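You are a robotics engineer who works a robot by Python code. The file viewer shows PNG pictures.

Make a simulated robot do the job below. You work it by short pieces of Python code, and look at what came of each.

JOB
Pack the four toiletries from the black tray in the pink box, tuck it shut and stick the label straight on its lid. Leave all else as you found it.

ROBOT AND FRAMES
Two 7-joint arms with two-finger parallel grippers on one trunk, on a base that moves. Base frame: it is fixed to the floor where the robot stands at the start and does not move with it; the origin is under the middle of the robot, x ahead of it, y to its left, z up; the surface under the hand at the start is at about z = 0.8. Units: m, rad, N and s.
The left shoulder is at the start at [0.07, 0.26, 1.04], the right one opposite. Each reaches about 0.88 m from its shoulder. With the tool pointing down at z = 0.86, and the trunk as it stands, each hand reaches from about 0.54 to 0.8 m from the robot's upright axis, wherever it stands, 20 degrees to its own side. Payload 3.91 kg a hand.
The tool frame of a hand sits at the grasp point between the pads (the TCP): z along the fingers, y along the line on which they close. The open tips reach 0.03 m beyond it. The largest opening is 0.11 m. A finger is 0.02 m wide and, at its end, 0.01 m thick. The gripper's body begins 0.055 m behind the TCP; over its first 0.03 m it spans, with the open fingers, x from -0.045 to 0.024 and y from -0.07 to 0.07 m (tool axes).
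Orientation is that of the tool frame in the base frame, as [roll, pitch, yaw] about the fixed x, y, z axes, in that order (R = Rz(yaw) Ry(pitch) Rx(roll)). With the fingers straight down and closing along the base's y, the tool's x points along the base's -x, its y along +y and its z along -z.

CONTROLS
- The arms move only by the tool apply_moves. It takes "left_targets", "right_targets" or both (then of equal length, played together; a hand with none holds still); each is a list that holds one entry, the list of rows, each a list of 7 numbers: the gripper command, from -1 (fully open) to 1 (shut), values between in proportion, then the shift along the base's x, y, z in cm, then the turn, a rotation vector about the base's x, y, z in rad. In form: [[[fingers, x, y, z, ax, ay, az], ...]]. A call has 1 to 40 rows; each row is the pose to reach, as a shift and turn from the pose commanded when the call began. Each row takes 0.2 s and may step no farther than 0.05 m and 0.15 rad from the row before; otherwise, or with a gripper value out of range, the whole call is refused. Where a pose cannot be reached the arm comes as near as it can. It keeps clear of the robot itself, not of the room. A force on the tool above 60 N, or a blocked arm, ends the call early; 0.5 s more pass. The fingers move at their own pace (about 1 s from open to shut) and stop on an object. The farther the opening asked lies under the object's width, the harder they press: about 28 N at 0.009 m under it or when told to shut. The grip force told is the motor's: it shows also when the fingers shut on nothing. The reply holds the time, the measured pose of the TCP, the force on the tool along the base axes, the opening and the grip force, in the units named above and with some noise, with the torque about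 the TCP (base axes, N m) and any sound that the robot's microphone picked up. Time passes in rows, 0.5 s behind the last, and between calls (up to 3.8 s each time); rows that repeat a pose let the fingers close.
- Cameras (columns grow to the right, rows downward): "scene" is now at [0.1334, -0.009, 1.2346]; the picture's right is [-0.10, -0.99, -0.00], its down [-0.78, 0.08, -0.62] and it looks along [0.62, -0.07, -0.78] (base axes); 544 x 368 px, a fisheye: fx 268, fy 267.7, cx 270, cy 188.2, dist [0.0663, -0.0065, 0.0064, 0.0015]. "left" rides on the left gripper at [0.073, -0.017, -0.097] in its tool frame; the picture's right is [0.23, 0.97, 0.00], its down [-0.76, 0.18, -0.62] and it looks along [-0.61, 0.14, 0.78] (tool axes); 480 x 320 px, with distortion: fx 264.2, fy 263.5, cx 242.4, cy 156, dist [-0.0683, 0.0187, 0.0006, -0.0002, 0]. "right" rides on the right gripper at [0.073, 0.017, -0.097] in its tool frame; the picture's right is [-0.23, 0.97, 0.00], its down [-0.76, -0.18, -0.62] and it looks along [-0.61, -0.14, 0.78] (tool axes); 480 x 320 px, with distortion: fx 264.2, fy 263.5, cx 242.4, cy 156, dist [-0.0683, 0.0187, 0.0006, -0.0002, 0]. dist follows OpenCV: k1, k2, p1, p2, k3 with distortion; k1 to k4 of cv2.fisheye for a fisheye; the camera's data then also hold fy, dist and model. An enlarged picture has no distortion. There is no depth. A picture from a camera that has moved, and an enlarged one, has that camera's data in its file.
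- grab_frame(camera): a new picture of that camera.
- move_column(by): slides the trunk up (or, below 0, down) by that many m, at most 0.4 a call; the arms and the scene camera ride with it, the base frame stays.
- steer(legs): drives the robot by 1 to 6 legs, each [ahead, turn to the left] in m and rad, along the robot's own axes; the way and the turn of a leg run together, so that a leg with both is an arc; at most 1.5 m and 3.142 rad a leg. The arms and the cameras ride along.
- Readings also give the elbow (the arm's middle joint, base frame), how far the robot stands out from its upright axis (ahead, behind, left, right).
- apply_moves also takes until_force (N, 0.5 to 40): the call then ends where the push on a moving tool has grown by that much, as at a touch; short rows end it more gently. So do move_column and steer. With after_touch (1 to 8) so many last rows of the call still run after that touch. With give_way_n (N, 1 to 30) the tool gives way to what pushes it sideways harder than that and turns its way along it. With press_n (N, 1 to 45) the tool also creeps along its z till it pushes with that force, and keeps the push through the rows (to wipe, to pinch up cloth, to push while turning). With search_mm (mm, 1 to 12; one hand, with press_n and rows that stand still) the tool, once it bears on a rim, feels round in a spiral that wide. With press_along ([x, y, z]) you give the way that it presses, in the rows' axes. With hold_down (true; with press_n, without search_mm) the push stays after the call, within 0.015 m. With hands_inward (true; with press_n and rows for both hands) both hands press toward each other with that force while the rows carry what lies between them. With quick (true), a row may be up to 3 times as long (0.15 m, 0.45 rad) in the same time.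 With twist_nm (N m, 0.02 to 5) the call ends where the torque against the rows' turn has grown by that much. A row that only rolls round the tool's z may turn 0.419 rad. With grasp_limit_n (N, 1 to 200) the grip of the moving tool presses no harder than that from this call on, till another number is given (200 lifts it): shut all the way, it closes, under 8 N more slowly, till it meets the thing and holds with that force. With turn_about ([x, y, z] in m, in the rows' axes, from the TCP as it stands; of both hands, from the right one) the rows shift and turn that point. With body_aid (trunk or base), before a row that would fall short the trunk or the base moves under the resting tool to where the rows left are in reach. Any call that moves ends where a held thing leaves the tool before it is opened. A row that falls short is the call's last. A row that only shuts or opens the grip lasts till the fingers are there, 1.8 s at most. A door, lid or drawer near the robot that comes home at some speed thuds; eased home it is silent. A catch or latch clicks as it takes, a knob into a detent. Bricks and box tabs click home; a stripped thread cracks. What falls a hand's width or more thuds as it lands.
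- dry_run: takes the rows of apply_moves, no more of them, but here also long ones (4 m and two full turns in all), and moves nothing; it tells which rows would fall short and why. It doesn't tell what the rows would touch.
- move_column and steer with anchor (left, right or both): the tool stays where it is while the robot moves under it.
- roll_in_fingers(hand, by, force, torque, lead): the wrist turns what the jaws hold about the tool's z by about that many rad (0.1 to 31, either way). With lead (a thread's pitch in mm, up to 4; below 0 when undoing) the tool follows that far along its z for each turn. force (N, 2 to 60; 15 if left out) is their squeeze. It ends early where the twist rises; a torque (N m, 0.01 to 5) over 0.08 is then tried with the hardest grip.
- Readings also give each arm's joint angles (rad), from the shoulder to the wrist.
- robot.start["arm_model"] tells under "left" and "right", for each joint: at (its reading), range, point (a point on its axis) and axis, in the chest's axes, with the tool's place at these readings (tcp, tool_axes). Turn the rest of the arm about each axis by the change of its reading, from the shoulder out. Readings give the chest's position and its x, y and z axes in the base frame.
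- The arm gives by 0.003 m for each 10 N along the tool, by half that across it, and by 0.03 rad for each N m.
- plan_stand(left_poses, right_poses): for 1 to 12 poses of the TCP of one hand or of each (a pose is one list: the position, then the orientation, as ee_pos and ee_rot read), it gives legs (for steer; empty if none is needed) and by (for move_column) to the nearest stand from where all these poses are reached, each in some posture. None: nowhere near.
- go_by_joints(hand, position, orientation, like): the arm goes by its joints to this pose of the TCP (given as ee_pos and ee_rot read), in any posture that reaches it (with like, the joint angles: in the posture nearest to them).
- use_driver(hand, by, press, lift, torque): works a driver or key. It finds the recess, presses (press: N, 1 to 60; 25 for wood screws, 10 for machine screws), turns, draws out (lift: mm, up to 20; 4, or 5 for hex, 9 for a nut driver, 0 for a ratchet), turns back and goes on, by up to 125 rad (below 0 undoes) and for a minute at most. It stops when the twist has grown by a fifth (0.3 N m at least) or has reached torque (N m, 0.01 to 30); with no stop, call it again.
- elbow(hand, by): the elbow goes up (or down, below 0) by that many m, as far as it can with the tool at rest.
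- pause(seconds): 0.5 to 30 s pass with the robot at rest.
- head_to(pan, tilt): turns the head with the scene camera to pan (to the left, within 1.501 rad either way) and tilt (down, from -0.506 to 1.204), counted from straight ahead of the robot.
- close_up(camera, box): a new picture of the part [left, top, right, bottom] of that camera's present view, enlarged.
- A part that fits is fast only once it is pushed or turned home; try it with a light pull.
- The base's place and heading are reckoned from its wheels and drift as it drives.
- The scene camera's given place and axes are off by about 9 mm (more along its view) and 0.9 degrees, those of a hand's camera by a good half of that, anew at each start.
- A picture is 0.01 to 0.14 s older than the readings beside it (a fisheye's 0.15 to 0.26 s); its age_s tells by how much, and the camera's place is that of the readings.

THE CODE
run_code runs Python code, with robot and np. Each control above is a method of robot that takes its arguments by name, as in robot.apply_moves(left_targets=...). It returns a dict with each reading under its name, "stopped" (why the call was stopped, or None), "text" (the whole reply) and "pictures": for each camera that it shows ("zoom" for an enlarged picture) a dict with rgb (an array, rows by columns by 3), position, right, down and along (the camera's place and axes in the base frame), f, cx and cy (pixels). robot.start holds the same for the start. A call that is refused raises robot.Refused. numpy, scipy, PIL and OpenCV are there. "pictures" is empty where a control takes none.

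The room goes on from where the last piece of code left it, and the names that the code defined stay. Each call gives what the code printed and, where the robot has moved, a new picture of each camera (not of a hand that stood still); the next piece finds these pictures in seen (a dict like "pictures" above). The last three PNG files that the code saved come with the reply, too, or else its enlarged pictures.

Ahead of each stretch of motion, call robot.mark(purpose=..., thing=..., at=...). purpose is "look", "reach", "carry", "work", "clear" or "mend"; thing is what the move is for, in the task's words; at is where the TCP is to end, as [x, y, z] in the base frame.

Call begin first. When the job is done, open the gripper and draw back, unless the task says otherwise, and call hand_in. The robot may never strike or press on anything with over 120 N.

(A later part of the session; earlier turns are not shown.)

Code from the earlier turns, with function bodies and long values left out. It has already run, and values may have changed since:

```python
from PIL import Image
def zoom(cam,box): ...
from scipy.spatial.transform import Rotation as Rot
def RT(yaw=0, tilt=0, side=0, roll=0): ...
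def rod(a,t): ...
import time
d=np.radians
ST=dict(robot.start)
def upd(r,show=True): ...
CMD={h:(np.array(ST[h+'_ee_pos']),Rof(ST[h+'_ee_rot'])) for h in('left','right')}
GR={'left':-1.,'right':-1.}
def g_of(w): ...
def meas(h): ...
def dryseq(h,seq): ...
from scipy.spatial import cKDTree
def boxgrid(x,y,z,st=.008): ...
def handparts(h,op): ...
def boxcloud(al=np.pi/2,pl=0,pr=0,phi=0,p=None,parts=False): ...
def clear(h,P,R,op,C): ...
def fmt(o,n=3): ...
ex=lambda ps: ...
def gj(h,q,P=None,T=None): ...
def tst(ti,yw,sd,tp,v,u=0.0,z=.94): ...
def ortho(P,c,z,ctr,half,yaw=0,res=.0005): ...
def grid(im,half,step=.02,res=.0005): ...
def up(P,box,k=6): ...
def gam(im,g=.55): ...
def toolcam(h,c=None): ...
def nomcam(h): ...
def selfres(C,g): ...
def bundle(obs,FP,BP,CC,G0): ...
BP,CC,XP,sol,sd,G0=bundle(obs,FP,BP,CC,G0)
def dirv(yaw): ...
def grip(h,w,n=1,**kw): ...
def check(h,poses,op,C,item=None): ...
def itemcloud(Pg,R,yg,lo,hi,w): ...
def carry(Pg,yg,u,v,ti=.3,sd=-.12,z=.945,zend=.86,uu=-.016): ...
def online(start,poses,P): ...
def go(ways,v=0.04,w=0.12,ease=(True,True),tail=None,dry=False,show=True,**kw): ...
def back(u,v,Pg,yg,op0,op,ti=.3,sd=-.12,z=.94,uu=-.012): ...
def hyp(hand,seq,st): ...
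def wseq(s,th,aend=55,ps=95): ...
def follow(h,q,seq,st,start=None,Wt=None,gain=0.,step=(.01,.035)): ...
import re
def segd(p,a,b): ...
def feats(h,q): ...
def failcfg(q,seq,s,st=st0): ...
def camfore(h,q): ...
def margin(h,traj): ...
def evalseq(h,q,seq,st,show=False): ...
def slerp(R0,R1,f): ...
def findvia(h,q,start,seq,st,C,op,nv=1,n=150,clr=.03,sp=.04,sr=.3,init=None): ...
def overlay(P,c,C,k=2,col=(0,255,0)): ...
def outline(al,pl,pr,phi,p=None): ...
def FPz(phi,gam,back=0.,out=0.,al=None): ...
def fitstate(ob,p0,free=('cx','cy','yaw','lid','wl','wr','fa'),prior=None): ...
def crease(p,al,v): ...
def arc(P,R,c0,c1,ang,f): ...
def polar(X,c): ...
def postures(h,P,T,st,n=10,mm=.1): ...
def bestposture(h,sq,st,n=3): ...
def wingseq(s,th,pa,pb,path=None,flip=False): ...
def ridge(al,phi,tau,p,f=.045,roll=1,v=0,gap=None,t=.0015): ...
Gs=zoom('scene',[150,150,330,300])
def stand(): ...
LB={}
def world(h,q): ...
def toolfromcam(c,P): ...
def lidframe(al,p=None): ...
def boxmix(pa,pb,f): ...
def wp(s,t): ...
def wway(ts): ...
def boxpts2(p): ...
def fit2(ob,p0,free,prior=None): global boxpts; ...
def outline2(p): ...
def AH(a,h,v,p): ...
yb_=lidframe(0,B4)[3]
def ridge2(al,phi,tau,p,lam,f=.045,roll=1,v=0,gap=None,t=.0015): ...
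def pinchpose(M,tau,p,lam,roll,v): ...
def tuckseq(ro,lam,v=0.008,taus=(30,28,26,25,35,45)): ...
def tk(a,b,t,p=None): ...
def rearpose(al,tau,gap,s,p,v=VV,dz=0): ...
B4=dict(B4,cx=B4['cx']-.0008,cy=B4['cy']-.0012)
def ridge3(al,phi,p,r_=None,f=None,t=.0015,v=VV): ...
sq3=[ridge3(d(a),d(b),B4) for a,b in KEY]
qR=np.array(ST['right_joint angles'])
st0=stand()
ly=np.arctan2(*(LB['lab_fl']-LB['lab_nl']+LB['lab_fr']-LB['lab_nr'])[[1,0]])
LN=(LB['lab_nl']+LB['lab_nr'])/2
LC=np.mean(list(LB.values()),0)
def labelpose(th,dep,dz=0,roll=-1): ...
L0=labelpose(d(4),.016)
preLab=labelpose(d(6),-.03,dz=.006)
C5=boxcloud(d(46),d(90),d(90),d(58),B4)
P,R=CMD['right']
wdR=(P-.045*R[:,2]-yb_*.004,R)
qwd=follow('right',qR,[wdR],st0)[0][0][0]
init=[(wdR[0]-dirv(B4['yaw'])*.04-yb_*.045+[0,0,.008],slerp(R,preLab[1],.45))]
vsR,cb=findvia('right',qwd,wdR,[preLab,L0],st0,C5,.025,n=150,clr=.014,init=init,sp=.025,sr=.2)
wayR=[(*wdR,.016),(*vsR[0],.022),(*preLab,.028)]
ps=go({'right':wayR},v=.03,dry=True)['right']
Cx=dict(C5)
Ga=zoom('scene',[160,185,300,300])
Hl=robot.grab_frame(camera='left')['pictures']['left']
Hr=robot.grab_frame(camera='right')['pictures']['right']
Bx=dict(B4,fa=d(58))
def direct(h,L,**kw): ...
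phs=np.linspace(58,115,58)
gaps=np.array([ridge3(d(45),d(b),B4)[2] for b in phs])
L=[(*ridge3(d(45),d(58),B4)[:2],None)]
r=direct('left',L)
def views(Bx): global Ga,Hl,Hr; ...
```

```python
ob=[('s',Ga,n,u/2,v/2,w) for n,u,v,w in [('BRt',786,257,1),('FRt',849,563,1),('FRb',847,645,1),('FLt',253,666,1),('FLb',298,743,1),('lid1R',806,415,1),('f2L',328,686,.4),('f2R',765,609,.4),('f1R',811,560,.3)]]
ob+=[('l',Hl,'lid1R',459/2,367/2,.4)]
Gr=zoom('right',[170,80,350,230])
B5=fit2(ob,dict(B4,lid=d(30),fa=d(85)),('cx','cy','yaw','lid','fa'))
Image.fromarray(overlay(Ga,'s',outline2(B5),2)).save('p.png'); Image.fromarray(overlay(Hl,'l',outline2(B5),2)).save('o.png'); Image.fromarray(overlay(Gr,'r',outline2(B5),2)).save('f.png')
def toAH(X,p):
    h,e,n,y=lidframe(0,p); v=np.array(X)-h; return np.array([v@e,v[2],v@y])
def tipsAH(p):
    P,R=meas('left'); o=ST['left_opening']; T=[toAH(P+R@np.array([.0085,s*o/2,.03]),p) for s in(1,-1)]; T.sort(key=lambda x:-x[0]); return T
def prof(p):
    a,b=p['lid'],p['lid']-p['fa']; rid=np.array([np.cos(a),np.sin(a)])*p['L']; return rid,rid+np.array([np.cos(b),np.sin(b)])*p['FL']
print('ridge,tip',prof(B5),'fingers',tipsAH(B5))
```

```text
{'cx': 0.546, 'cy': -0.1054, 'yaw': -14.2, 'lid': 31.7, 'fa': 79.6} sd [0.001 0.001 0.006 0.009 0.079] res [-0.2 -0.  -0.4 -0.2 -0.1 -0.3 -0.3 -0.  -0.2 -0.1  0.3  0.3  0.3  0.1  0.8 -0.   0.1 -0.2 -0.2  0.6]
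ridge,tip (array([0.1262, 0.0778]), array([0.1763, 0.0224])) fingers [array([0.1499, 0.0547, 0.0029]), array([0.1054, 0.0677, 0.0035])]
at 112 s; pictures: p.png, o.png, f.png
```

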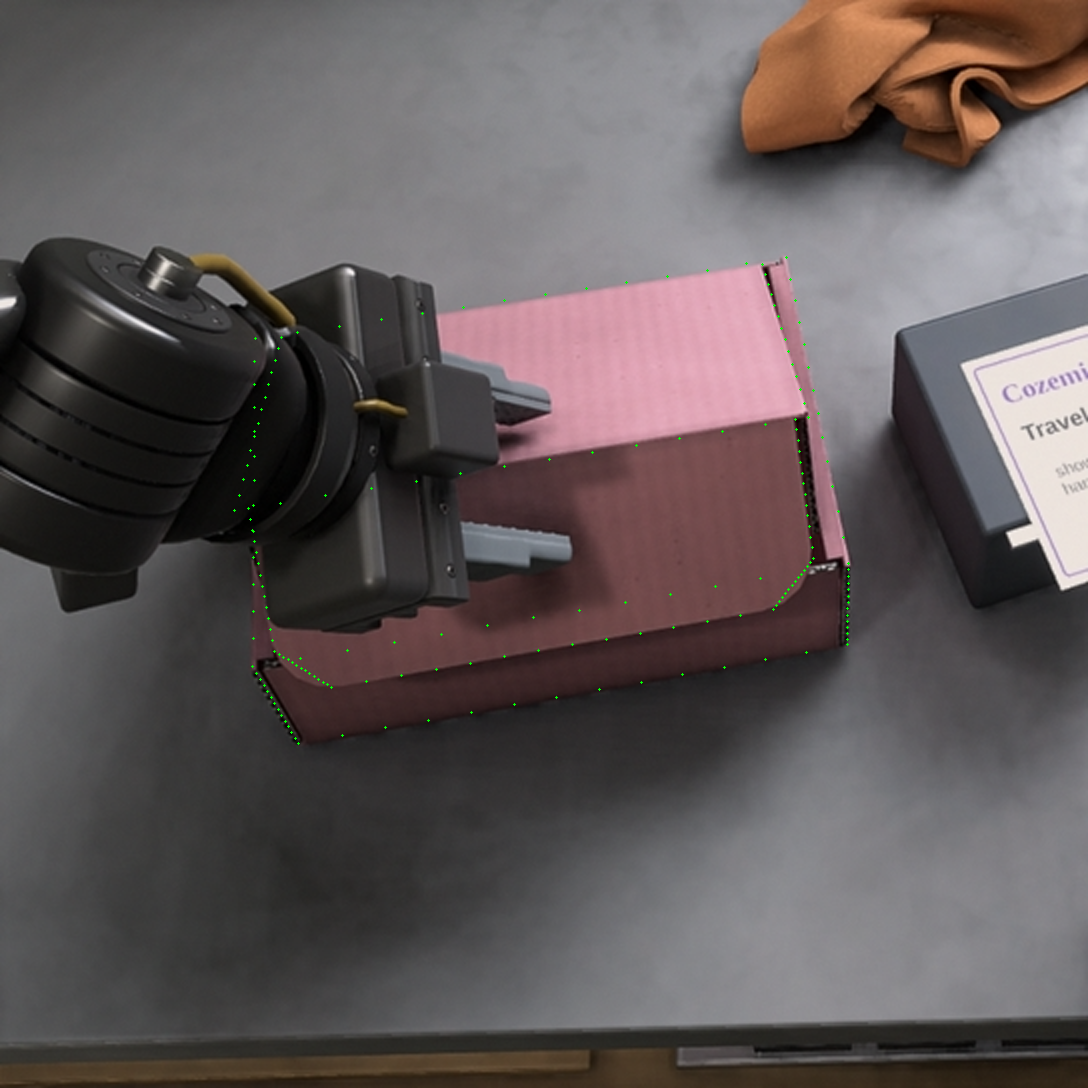

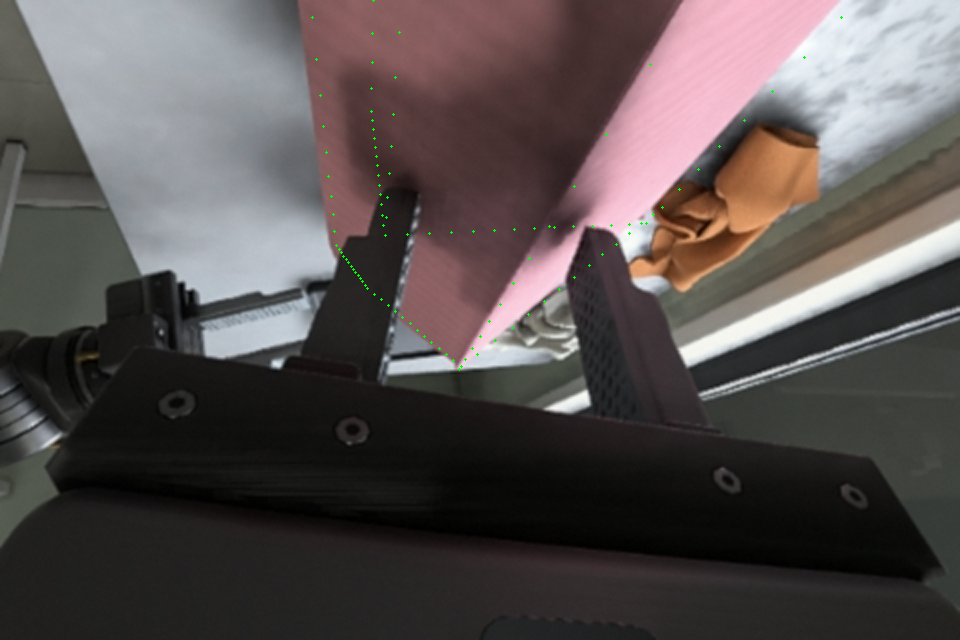

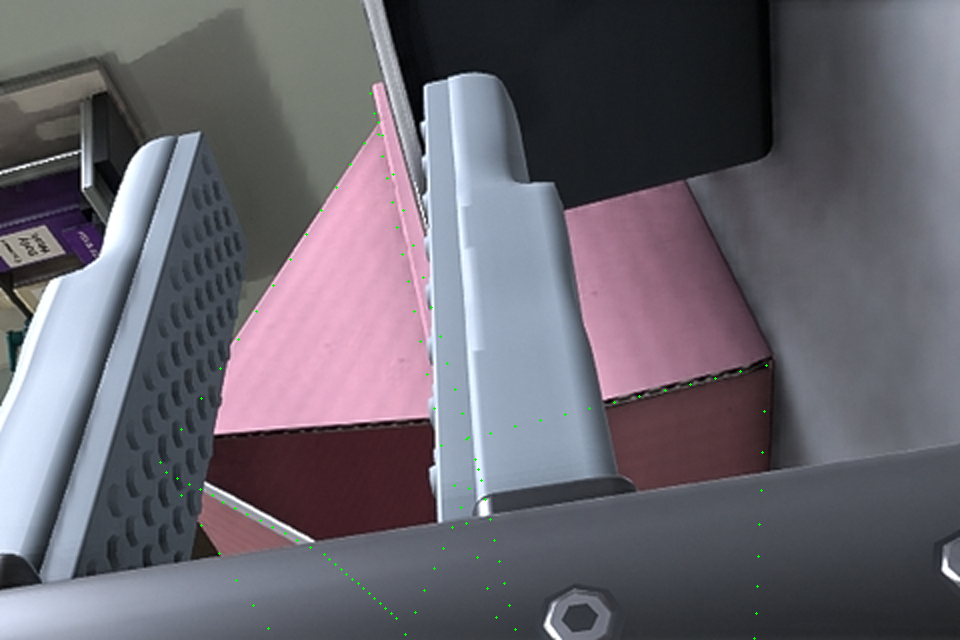

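```python
Tf,Tr=tipsAH(B5); rid,tip=prof(B5); FF=float(np.linalg.norm(Tf[:2]-rid)); RR=.034; VV=.003; print(FF)
def r3(a,b,p,**k): return ridge3(d(a),d(b),p,v=VV,**k)
land=r3(31.0,80.5,B5); print(land[2:], (land[0]-CMD['left'][0])*1000)
mid=r3(31.3,80,B5,r_=.034); 
P,R=CMD['left']; Kf=lambda P,R,o:max([P+R@np.array([.0085,s*o/2,.03]) for s in(1,-1)],key=lambda X:toAH(X,B5)[0])
Ef0=Kf(P,R,.0464); sg=1 if toAH(P+R@[.0085,.02,.03],B5)[0]>toAH(P+R@[.0085,-.02,.03],B5)[0] else -1
L=[(Ef0-R@np.array([.0085,sg*land[2]/2,.03]),R,land[2])]
for f in(.5,1):
    Rr=slerp(R,land[1],f); E=Ef0+(Kf(*land[:3])-Ef0)*f; L.append((E-Rr@np.array([.0085,sg*land[2]/2,.03]),Rr,land[2]))
L.append(land[:3])
for b in(90.5,100): L.append(r3(31.2,b,B5)[:3])
print([round(x[2],4) for x in L])
robot.mark(purpose='mend',thing='tuck flap of the pink box',at=r3(23,115,B5)[0].tolist())
r=direct('left',L)
views(dict(B5,lid=d(31.2),fa=d(100)))
```

```text
0.033116591002802585
(0.05316699750261003, np.float64(8.634870553021944)) [ 6.7517 -2.335  -4.4108]
[0.0532, 0.0532, 0.0532, 0.0532, 0.0494, 0.0454]
left None pos [ 0.4973 -0.0816  0.9689] err [-0.3  0.6  1.6] F [-0.6, 0.6, 2.4] tq [0.01, 0.12, -0.04] open 0.0456 grip 0.9
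at 113 s; pictures: scene, left, p.png, o.png
```

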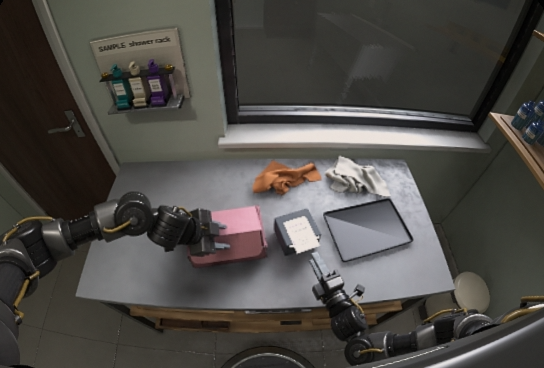

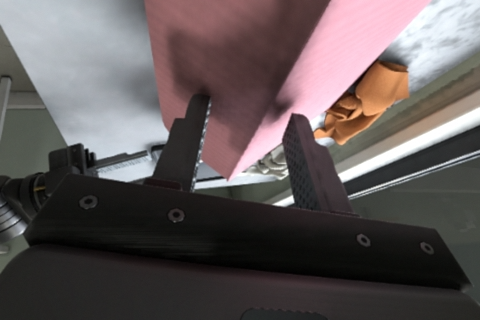

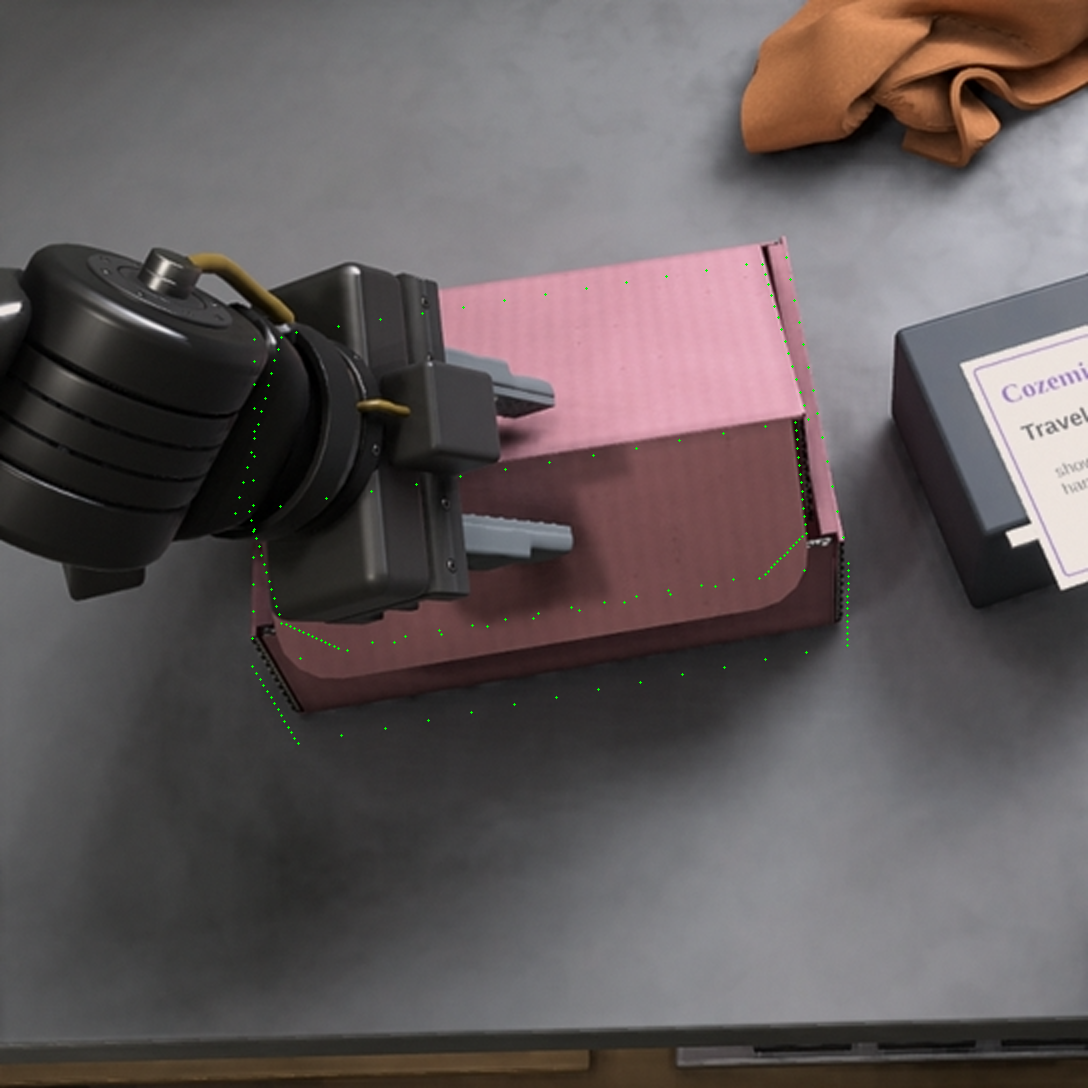

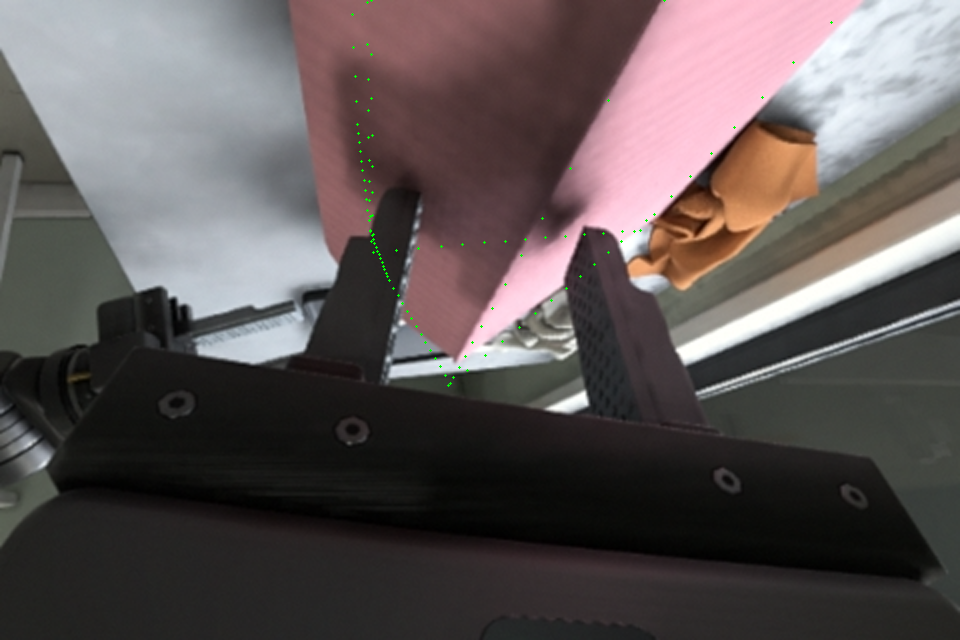

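```python
ob=[('s',Ga,n,u/2,v/2,w) for n,u,v,w in [('BRt',784,237,1),('FRt',843,539,1),('FRb',840,620,1),('FLt',252,636,1),('FLb',299,711,1),('lid1R',805,415,1),('f2L',328,678,.4),('f2R',760,607,.4),('f1R',807,558,.3)]]
ob+=[('l',Hl,'lid1R',457/2,361/2,.4)]
B6=fit2(ob,dict(B5,lid=d(26),fa=d(76)),('cx','cy','yaw','lid','fa')); print(prof(B6),tipsAH(B6),'moved',np.hypot(B6['cx']-BP['cx'],B6['cy']-BP['cy']))
qL=np.array(ST['left_joint angles']); qR=np.array(ST['right_joint angles']); st0=stand()
def ltip(a,h,v,tau,lam,p,yaw=None):
    R=RT(p['yaw'] if yaw is None else yaw,d(tau),roll=np.pi/2)@rod([0,1,0],-d(lam)); return AH(a,h,v,p)-R@np.array([.0085,0,.03]),R
C6=boxcloud(d(28),d(90),d(90),d(55),B6); C6['disp']=C5['disp']
for tau,lam in((0,30),(5,35),(10,35),(10,45),(15,40),(15,50),(5,50)):
    back_=-.004-.012-.02*np.tan(d(tau))-.004
    seq=[ltip(.11,.10,.005,12,32,B6),ltip(.02,.055,.005,tau,lam,B6),ltip(back_,.02,.005,tau,lam,B6),ltip(back_,-.022,.005,tau,lam,B6),ltip(back_+.07,-.022,.005,tau,lam,B6)]
    o,tj=follow('left',qL,seq,st0); print(tau,lam,evalseq('left',qL,seq,st0)[:2],o[3][0].round(2),fmt(clear('left',*seq[3],.002,C6),4))
```

```text
{'cx': 0.5579, 'cy': -0.1089, 'yaw': -14.7, 'lid': 26.9, 'fa': 75.4} sd [0.001 0.001 0.006 0.01  0.081] res [-0.1 -0.1 -0.3 -0.5  0.3  0.1 -0.1 -0.6 -0.7  0.3 -0.   0.8  0.7  0.1  1.  -0.1  0.2 -0.1  0.1  0.6]
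(array([0.1322, 0.0671]), array([0.1817, 0.0111])) [array([0.1535, 0.0481, 0.0033]), array([0.11  , 0.0619, 0.0037])] moved 0.06639613500899978
0 30 (np.float64(-0.02800653346022266), 4) [ 1.1  -0.05 -2.31  0.2  -0.37  0.85  1.03] fingers-walls 8 fingers-lid 8 body-lid 15 cam-wingL 24
5 35 (np.float64(0.09576673543532349), 4) [ 1.08  0.   -1.87  0.23 -0.63  0.65  0.56] body-lid 4 fingers-walls 4 fingers-lid 5 cam-wingL 21
10 35 (np.float64(0.33860616140135247), 2) [ 1.04  0.14 -1.56  0.49 -0.7   0.33  0.36] body-lid 2 fingers-walls 3 fingers-lid 4 cam-walls 17
10 45 (np.float64(0.23579338316878223), 4) [ 1.02  0.08 -1.69  0.27 -0.55  0.69  0.4 ] body-lid 1 fingers-walls 2 body-wingL 3 fingers-lid 3
15 40 (np.float64(0.41661647607311975), 2) [ 0.99  0.22 -1.5   0.61 -0.59  0.32  0.3 ] body-lid 1 fingers-walls 2 fingers-lid 3 body-wingL 4
15 50 (np.float64(0.27035298417791015), 4) [ 0.97  0.12 -1.62  0.31 -0.48  0.71  0.31] body-lid 1 fingers-walls 1 body-wingL 3 fingers-lid 3
5 50 (np.float64(-0.006979119109712162), 3) [ 0.98  0.08 -2.18  0.2   0.13  0.96  1.16] body-lid 2 fingers-walls 3 body-wingL 3 fingers-lid 4
at 113 s; pictures: none, as the robot has not moved
```

```python
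def handparts(h,op):
    s=1 if h=='right' else -1; D={}
    D['fingers']=np.vstack([boxgrid((-.01,.01),(sg*op/2,sg*(op/2+.01)),(.005,.03),.003) for sg in(1,-1)]+[boxgrid((-.011,.011),(sg*op/2,sg*(op/2+.015)),(-.055,.005),.004) for sg in(1,-1)])
    D['body']=np.vstack([boxgrid((-.024,.024),(-.062,.062),(-.072,-.055),.006),boxgrid((-.03,.03),(-.064,.064),(-.105,-.072),.006),boxgrid((-.046,-.02),(-.02,.02),(-.09,-.055),.006)])
    a=np.linspace(0,2*np.pi,30); D['wrist']=np.array([[.05*np.cos(t),.05*np.sin(t),z] for t in a for z in np.arange(-.24,-.105,.01)])
    c=np.array([.073,.017*s,-.097]); al=np.array([-.61,-.14*s,.78]); ri=np.array([-.23*s,.97,0]); dn=np.cross(al,ri)
    D['cam']=c+boxgrid((-.018,.018),(-.018,.018),(-.032,.003),.006)@np.array([ri,dn,al]); return D
C6=boxcloud(d(35),d(90),d(90),d(55),B6); trB=cKDTree(np.vstack(list(C6.values()))); HPl=handparts('left',0.0); u6=dirv(B6['yaw'])
def backstop(R,p,hh=-.014,v=.005,gapu=0.):
    F=HPl['fingers']@R.T; tip=R@[0,0,.03]; u=dirv(p['yaw']); P=AH(-.0014,hh,v,p)-tip
    X=F+P; low=X[X[:,2]<p['z0']+p['H']+.001]; return P+u*(gapu-((low-AH(-.0014,0,0,p))@u).min())
out=[]; t0=time.time()
for cz_ in (1.4206,1.36):
  for ro in (90,60,30,120):
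    for tau in (-15,-7,0,8):
      for lam in (10,20,30):
        R=rod([0,0,1],B6['yaw'])@rod([1,0,0],-d(lam))@RT(0,d(tau),roll=d(ro)); P=backstop(R,B6)
        cl_=min(trB.query(HPl[k]@R.T+P)[0].min() for k in('body','cam','wrist'))
        if cl_<.008: continue
        st=(*st0[:3],cz_); seq=[(P+[0,0,.05]-u6*.05,R),(P+u6*.008+[0,0,.03],R),(P+u6*.008,R),(P-u6*.065,R)]
        q=follow('left',qL,[CMD['left']],st)[0][0][0]; m=evalseq('left',q,seq,st); out.append((m[0],cz_,ro,tau,lam,round(cl_,3),m[1]))
for o in sorted(out,reverse=True)[:12]: print(o)
print([o for o in sorted(out,reverse=True) if o[1]>1.4][:8],time.time()-t0)
```

```text
(np.float64(0.3947234835825785), 1.36, 120, 8, 20, np.float64(0.009), 2)
(np.float64(0.3218727649328261), 1.36, 60, 8, 20, np.float64(0.013), 5)
(np.float64(0.32179439230527174), 1.36, 90, 0, 30, np.float64(0.01), 2)
(np.float64(0.31353010767166284), 1.36, 120, 0, 30, np.float64(0.013), 2)
(np.float64(0.27733288008481205), 1.36, 120, 8, 10, np.float64(0.013), 2)
(np.float64(0.2706386024080707), 1.36, 30, 8, 20, np.float64(0.011), 5)
(np.float64(0.26409691459782414), 1.36, 60, 0, 30, np.float64(0.015), 2)
(np.float64(0.263186845256938), 1.4206, 120, 8, 20, np.float64(0.009), 2)
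(np.float64(0.2398436170874195), 1.4206, 60, 8, 20, np.float64(0.013), 2)
(np.float64(0.23608543535922122), 1.36, 90, 8, 10, np.float64(0.012), 5)
(np.float64(0.2334650829301318), 1.36, 30, 0, 30, np.float64(0.015), 2)
(np.float64(0.22751147805941407), 1.4206, 30, 8, 20, np.float64(0.011), 2)
[(np.float64(0.263186845256938), 1.4206, 120, 8, 20, np.float64(0.009), 2), (np.float64(0.2398436170874195), 1.4206, 60, 8, 20, np.float64(0.013), 2), (np.float64(0.22751147805941407), 1.4206, 30, 8, 20, np.float64(0.011), 2), (np.float64(0.11454150865403472), 1.4206, 90, 8, 10, np.float64(0.012), 2), (np.float64(0.08133847100333835), 1.4206, 120, 8, 10, np.float64(0.013), 2), (np.float64(0.06256018164592514), 1.4206, 60, 8, 10, np.float64(0.016), 2), (np.float64(-0.006716304739455462), 1.4206, 90, 0, 10, np.float64(0.025), 2), (np.float64(-0.009353037248880702), 1.4206, 30, 0, 10, np.float64(0.037), 2)] 6.837247371673584
at 113 s; pictures: none, as the robot has not moved
```

```python
def Rl(tau,lam,p,ro=90): return rod([0,0,1],p['yaw'])@rod([1,0,0],-d(lam))@RT(0,d(tau),roll=d(ro))
for tau,lam in((8,16),(7,20),(10,14)):
    R=Rl(tau,lam,B6); P=backstop(R,B6,v=-.002); print(tau,lam,fmt(clear('left',P,R,0,C6),4),evalseq('left',qL,[(P+[0,0,.08]-u6*.06,R),(P+u6*.008+[0,0,.03],R),(P+u6*.008,R),(P-u6*.06,R)],st0)[:2])
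RB=Rl(8,16,B6); PBk=backstop(RB,B6,v=-.002)
P,R=CMD['left']
way=[(P+[0,0,.03]-u6*.004,R,.044),(P+[0,0,.052]+u6*.035,slerp(R,RB,.4),.03),(PBk+[0,0,.052]-u6*.012,RB,.006)]
C6b=boxcloud(d(38),d(90),d(90),d(55),B6)
ps=go({'left':way},v=.03,dry=True)['left']; print(check('left',ps[3:],.03,C6b))
robot.mark(purpose='mend',thing='back wall of the pink box, to stop it sliding',at=PBk.tolist())
r=go({'left':way},v=.03)
views(dict(B6,fa=d(55)))
```

```text
8 16 fingers-walls 1 fingers-lid 2 body-lid 9 cam-lid 33 (np.float64(0.19773025133327446), 2)
7 20 fingers-walls 1 fingers-lid 2 body-lid 8 cam-lid 28 (np.float64(0.21456295260893288), 2)
10 14 fingers-walls 0 fingers-lid 2 body-lid 7 cam-lid 32 (np.float64(0.23120637933911772), 2)
9 rows; DRY: every row is in reach
fingers-lid 9@0 | fingers-flap 9@0 | fingers-walls 35@5 | body-lid 38@5 | body-flap 45@4 | cam-lid 62@5
left stopped:  pos [ 0.6298 -0.1209  0.9512] err mm [-0.5  0.6 -0.4] rot err [-0.002  0.002 -0.003] F [-1.5, 0.1, 2.2] tq [0.04, 0.03, -0.02] open 0.0072 grip 1.3 q [1.159, 0.199, -1.504, 0.915, -1.004, -0.182, 0.688] chest 1.421
at 116 s; pictures: scene, left, p.png, o.png
```

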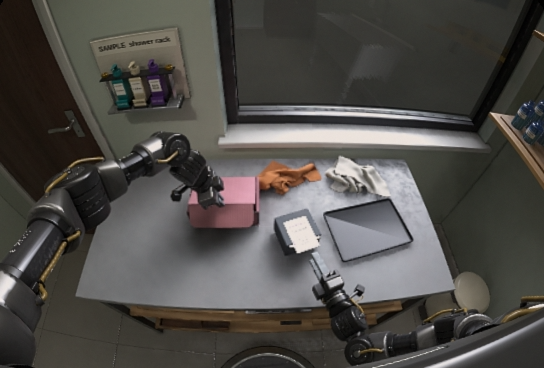

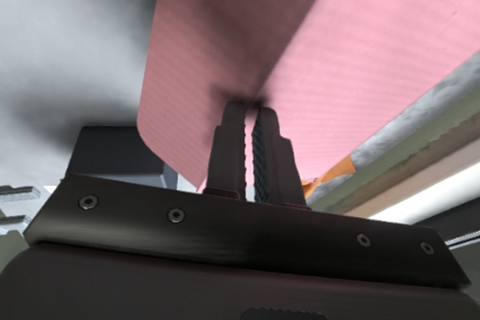

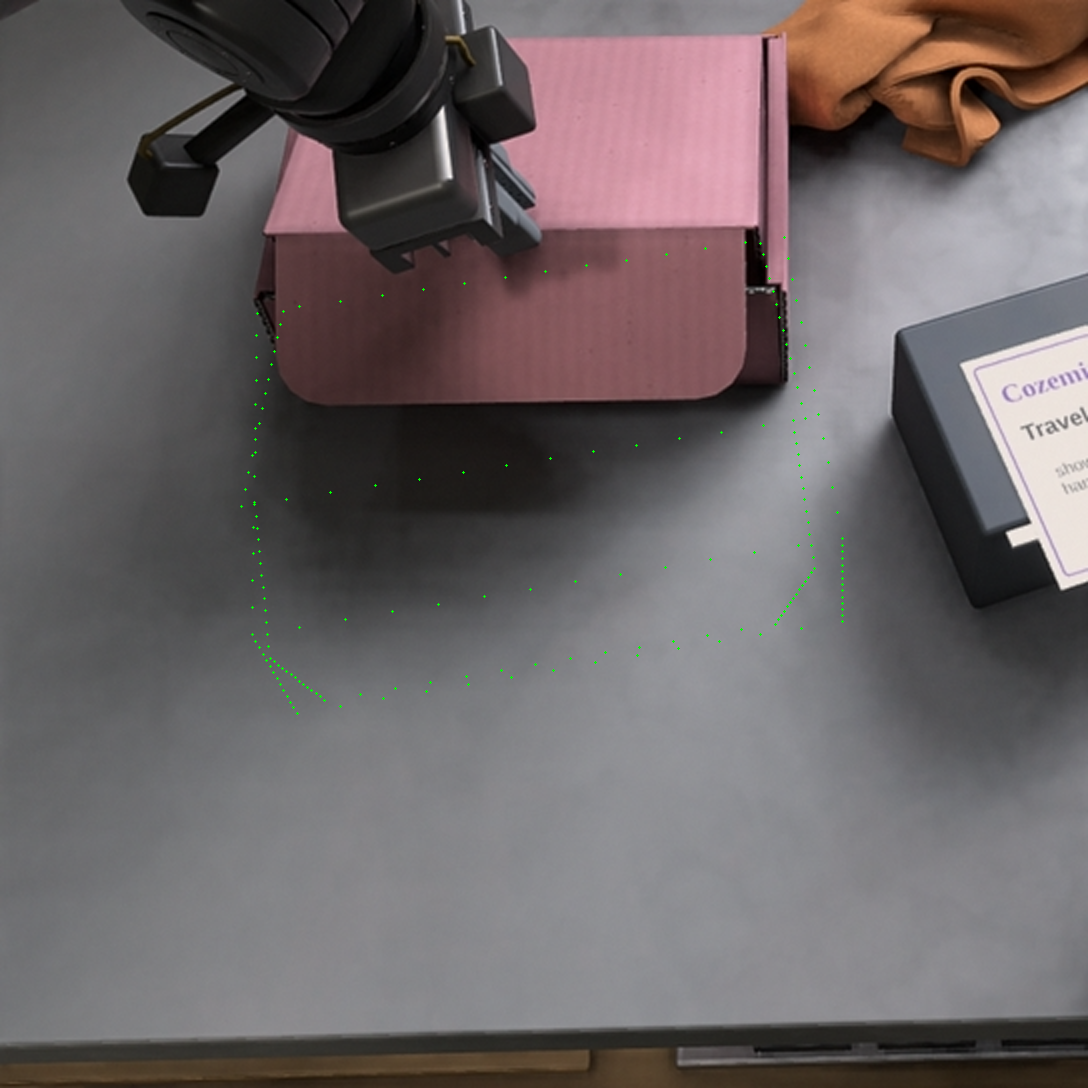

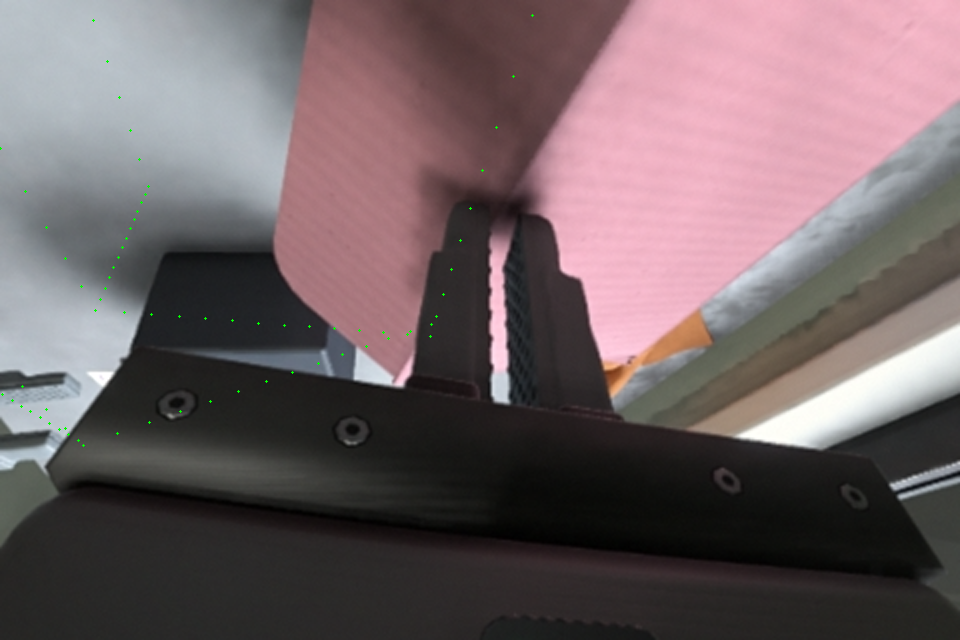

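```python
Gc=zoom('scene',[175,150,335,245])
ob=[('s',Ga,n,u/2,v/2,w) for n,u,v,w in [('BRt',786,33,1),('FRt',789,290,1),('FRb',786,380,1),('FLt',254,298,1),('lid1R',757,228,1),('lid1L',264,235,1),('f2L',326,404,.4),('f2R',700,397,.4),('f1R',746,355,.3)]]
B7=fit2(ob,dict(B6,cx=.68,cy=-.14,lid=d(14),fa=d(60)),('cx','cy','yaw','lid','fa')); print(prof(B7),tipsAH(B7))
Image.fromarray(overlay(Gc,'s',outline2(B7),2)).save('p.png')
A=ortho(Gs,'s',.81,(.76,-.33),.14); Bq=ortho(Gc,'s',.81,(.76,-.33),.14); Image.fromarray(np.hstack([grid(A,.14),grid(Bq,.14)])).save('o.png')
```

```text
{'cx': 0.6931, 'cy': -0.1542, 'yaw': -23.6, 'lid': 14.1, 'fa': 57.5} sd [0.001 0.001 0.007 0.013 0.139] res [-0.3  0.  -1.  -0.3  0.6  0.6  0.1 -0.2  0.1 -0.   0.1  0.  -0.3 -0.1  0.8 -0.1  0.2  0. ]
(array([0.1438, 0.0361]), array([ 0.1981, -0.0152])) [array([0.146 , 0.0348, 0.005 ]), array([0.139 , 0.0357, 0.0063])]
at 116 s; pictures: p.png, o.png
```

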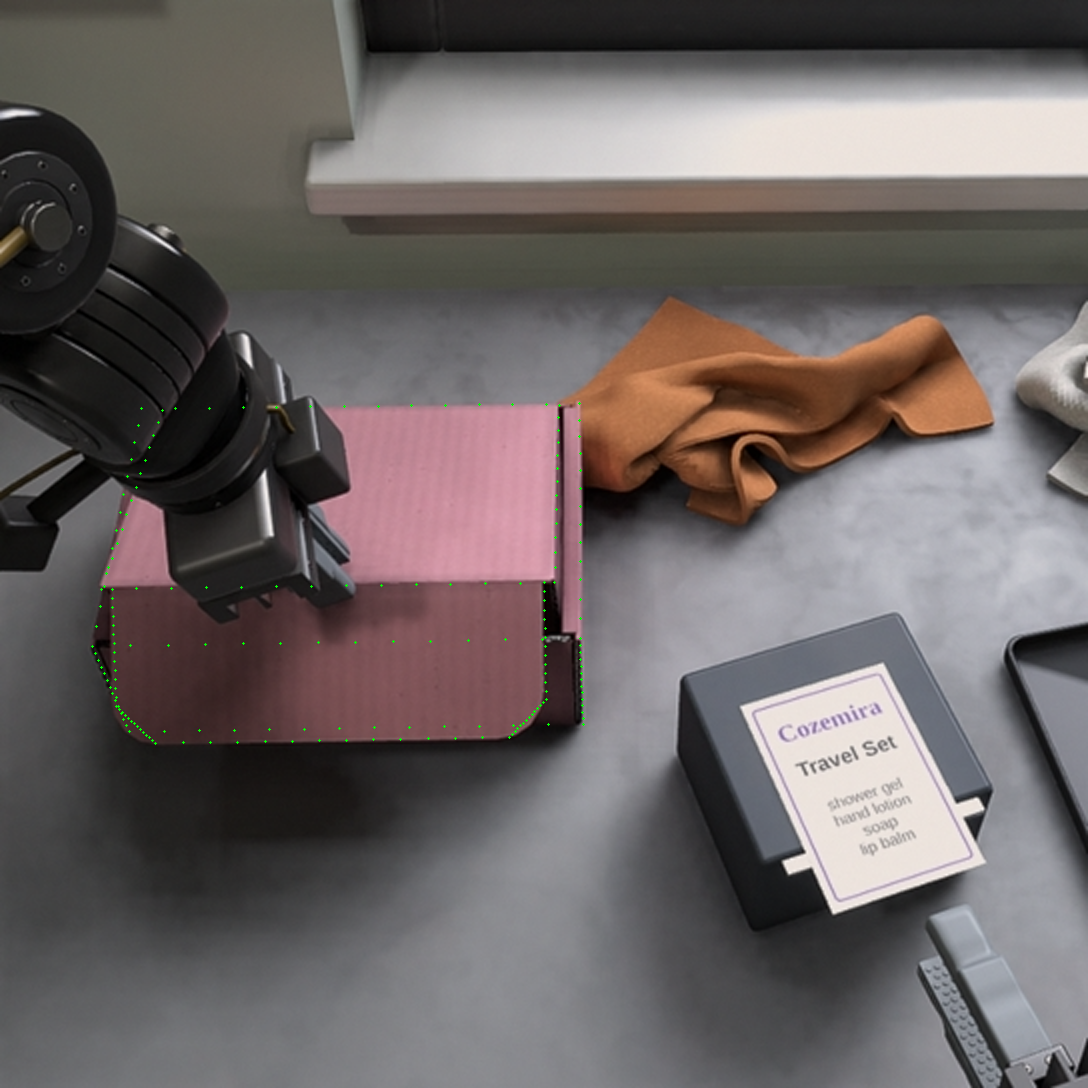

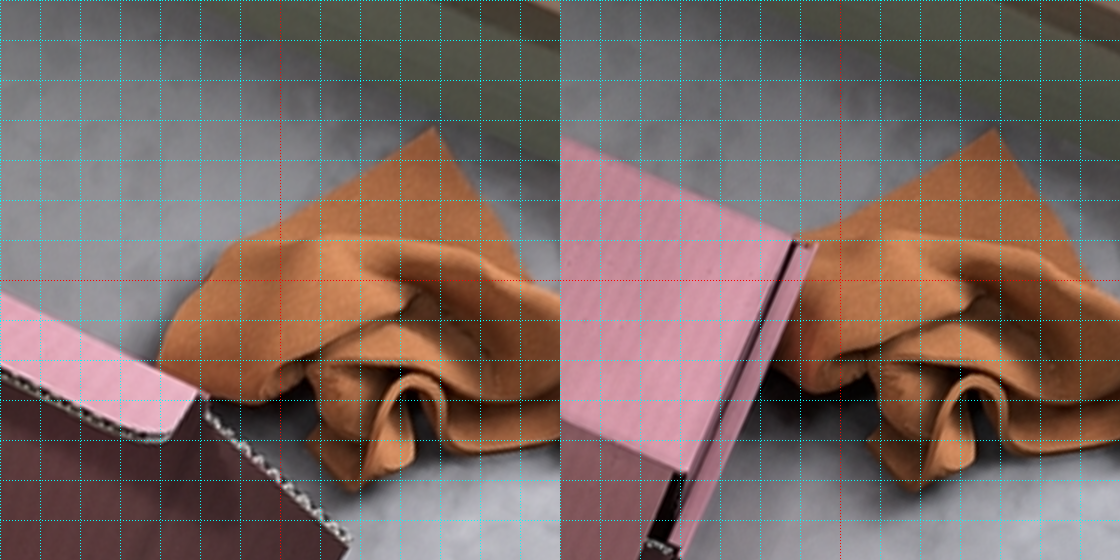

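```python
P,R=CMD['left']; qL=np.array(ST['left_joint angles'])
Kc=P+R@[.0085,0,.03]; yT=d(-16); tgt=np.array([.499,-.090,0])-dirv(yT)*.0675; sh=np.r_[(tgt-Kc)[:2],0]; print(sh,np.degrees(np.arctan2(-sh[1],-sh[0])))
R2=Rl(-4,22,dict(B7,yaw=yT)); 
def keepK(K,R): return K-R@[.0085,0,.03],R
way=[(*keepK(Kc+sh*f-[0,0,.002*min(1,f*5)],slerp(R,R2,f)),None) for f in(.1,.5,1)]
print(evalseq('left',qL,[w[:2] for w in way],st0)[:3])
robot.mark(purpose='mend',thing='pink box, back to its place',at=way[-1][0].tolist())
r=go({'left':way},v=.016)
views(dict(B7,cx=.499,cy=-.09,yaw=yT))
```

```text
[-0.2002  0.0512  0.    ] -14.33974536078272
(np.float64(0.3434928989555617), 5, np.float64(0.174))
left stopped:  pos [ 0.438  -0.0683  0.9503] err mm [1.  0.5 0.7] rot err [-0.002 -0.004  0.003] F [0.3, -0.1, -0.2] tq [-0.02, 0.02, 0.0] open 0.0066 grip 0.0 q [0.962, 0.452, -1.438, 1.679, -1.119, -0.332, 1.054] chest 1.4211
at 120 s; pictures: scene, left, p.png, o.png
```

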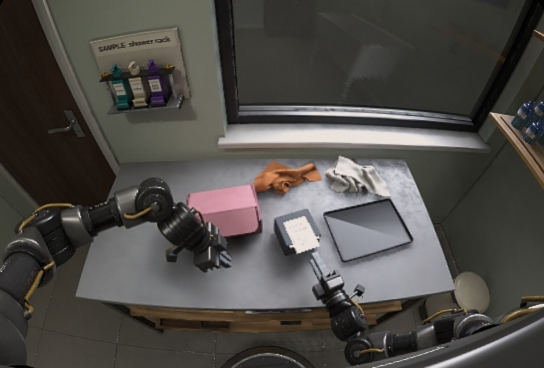

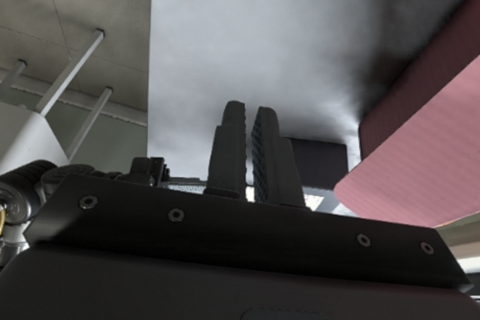

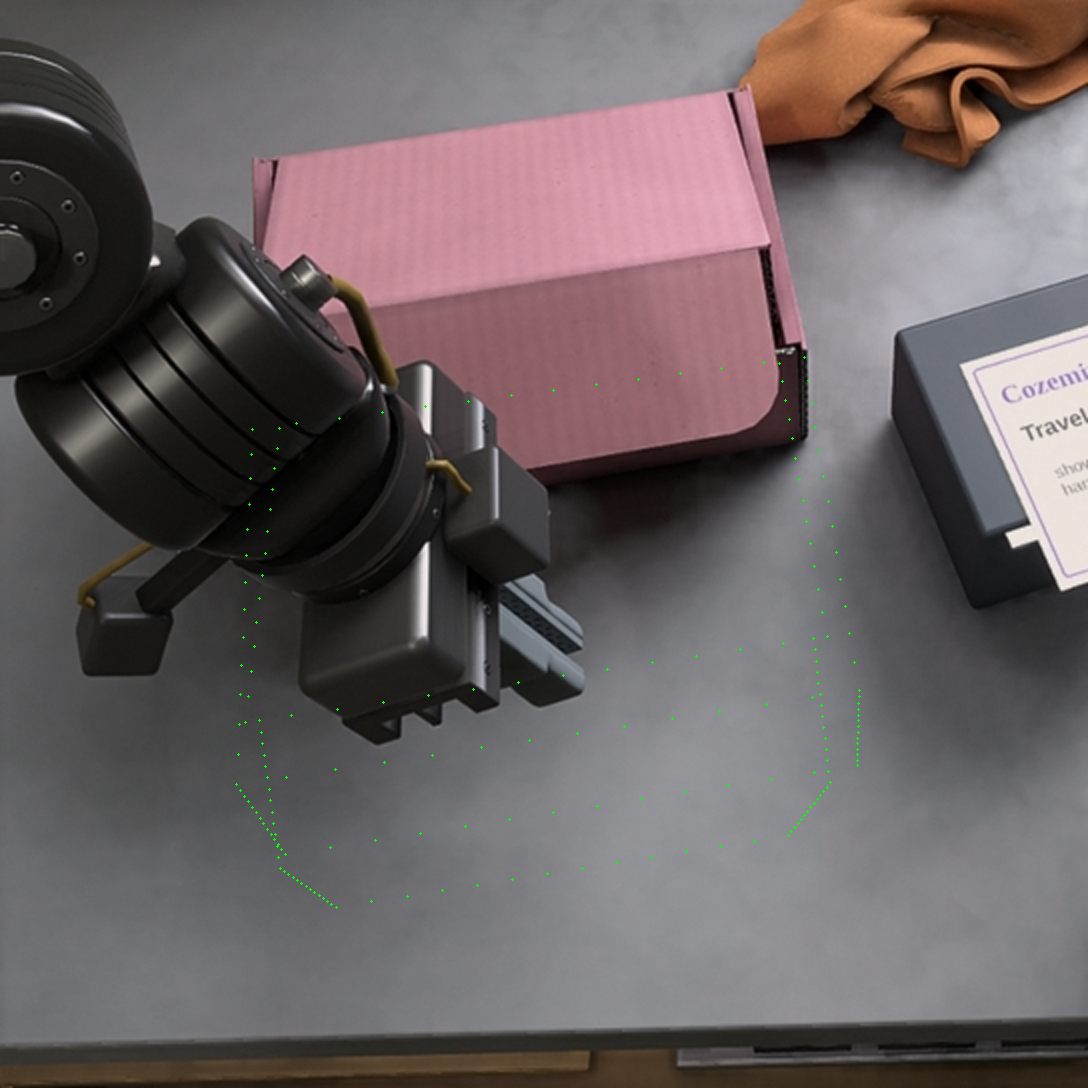

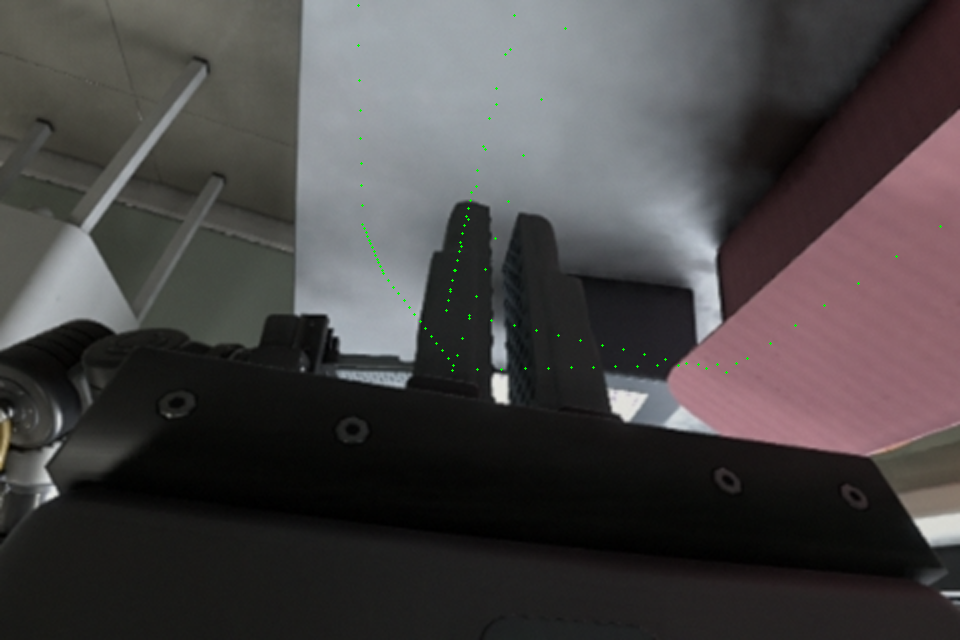

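```python
ob=[('s',Ga,n,u/2,v/2,w) for n,u,v,w in [('BRt',749,86,1),('BLt',253,158,1),('FRt',807,349,1),('FRb',806,437,1),('lid1R',769,246,1),('f2R',735,431,.4),('f1R',778,378,.3)]]
ob+=[('l',Hl,'FRb',718/2,252/2,.3),('l',Hl,'f0R',866/2,455/2,.3)]
B8=fit2(ob,dict(B7,cx=.65,cy=-.135,yaw=d(-15),lid=d(27),fa=d(57)),('cx','cy','yaw','lid','fa')); print(prof(B8))
Image.fromarray(overlay(Ga,'s',outline2(B8),2)).save('p.png'); Image.fromarray(overlay(Hl,'l',outline2(B8),2)).save('o.png')
qL=np.array(ST['left_joint angles']); st0=stand(); u8=dirv(B8['yaw'])
HPl=handparts('left',0.004)
def onlid(R,p,al,s,v=0.,off=0.,HP=None):
    F=(HP or HPl)['fingers']@R.T; h,e,n,y=lidframe(al,p); K=F[np.argmax(F@n)]; return h+e*s+y*v-n*(.0013+off)-K
C8=boxcloud(B8['lid'],d(90),d(90),B8['fa'],B8)
for s_ in(.06,.075):
  for tau,lam in((10,20),(16,20),(16,28),(22,22)):
    R=Rl(tau,lam,B8); P=onlid(R,B8,B8['lid'],s_); R2=Rl(0,22,B8); P2=onlid(R2,B8,B8['lid'],s_)-u8*.155
    seq=[(CMD['left'][0]+[0,0,.05]+u8*.05,CMD['left'][1]),(P+[0,0,.06]-u8*.07,R),(P+[0,0,.03],R),(P,R),(P2,R2)]; o,_=follow('left',qL,seq,st0)
    print(s_,tau,lam,evalseq('left',qL,seq,st0)[:2],o[3][0].round(2),fmt(clear('left',P,R,.004,C8),3))
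```

```text
{'cx': 0.647, 'cy': -0.1302, 'yaw': -13.8, 'lid': 22.8, 'fa': 67.5} sd [0.001 0.001 0.008 0.019 0.208] res [ -0.3  -0.4  -0.1  -0.3  -0.9  -0.5  -0.1   0.3   0.    0.7   0.5  -0.2  -0.2   0.2   0.7   0.6 -20.7   6.7]
(array([0.1367, 0.0574]), array([0.1898, 0.0049]))
0.06 10 20 (np.float64(0.25388185241283634), 5) [ 1.17  0.07 -1.55  0.53 -0.9   0.02  0.52] fingers-lid 2 body-lid 37 body-flap 37
0.06 16 20 (np.float64(0.25388185241283634), 5) [ 1.12  0.18 -1.49  0.81 -0.81 -0.19  0.6 ] fingers-lid 2 body-flap 28 body-lid 28
0.06 16 28 (np.float64(0.25388185241283634), 5) [ 1.08  0.25 -1.43  0.85 -0.74 -0.1   0.56] fingers-lid 3 body-flap 23 body-lid 23
0.06 22 22 (np.float64(0.25388185241283634), 5) [ 1.07  0.26 -1.47  0.99 -0.69 -0.32  0.62] fingers-lid 2 body-flap 18 body-lid 18
0.075 10 20 (np.float64(0.25388185241283634), 5) [ 1.16  0.15 -1.51  0.72 -0.91 -0.08  0.59] fingers-lid 3 body-flap 39 body-lid 39
0.075 16 20 (np.float64(0.25388185241283634), 5) [ 1.12  0.23 -1.48  0.93 -0.83 -0.25  0.65] fingers-lid 3 body-flap 32 body-lid 32
0.075 16 28 (np.float64(0.25388185241283634), 5) [ 1.06  0.29 -1.42  0.97 -0.75 -0.16  0.6 ] fingers-lid 3 body-flap 26 body-lid 27
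0.075 22 22 (np.float64(0.25388185241283634), 5) [ 1.06  0.3  -1.46  1.09 -0.71 -0.37  0.66] fingers-lid 3 body-flap 25 body-lid 25
at 120 s; pictures: p.png, o.png
```

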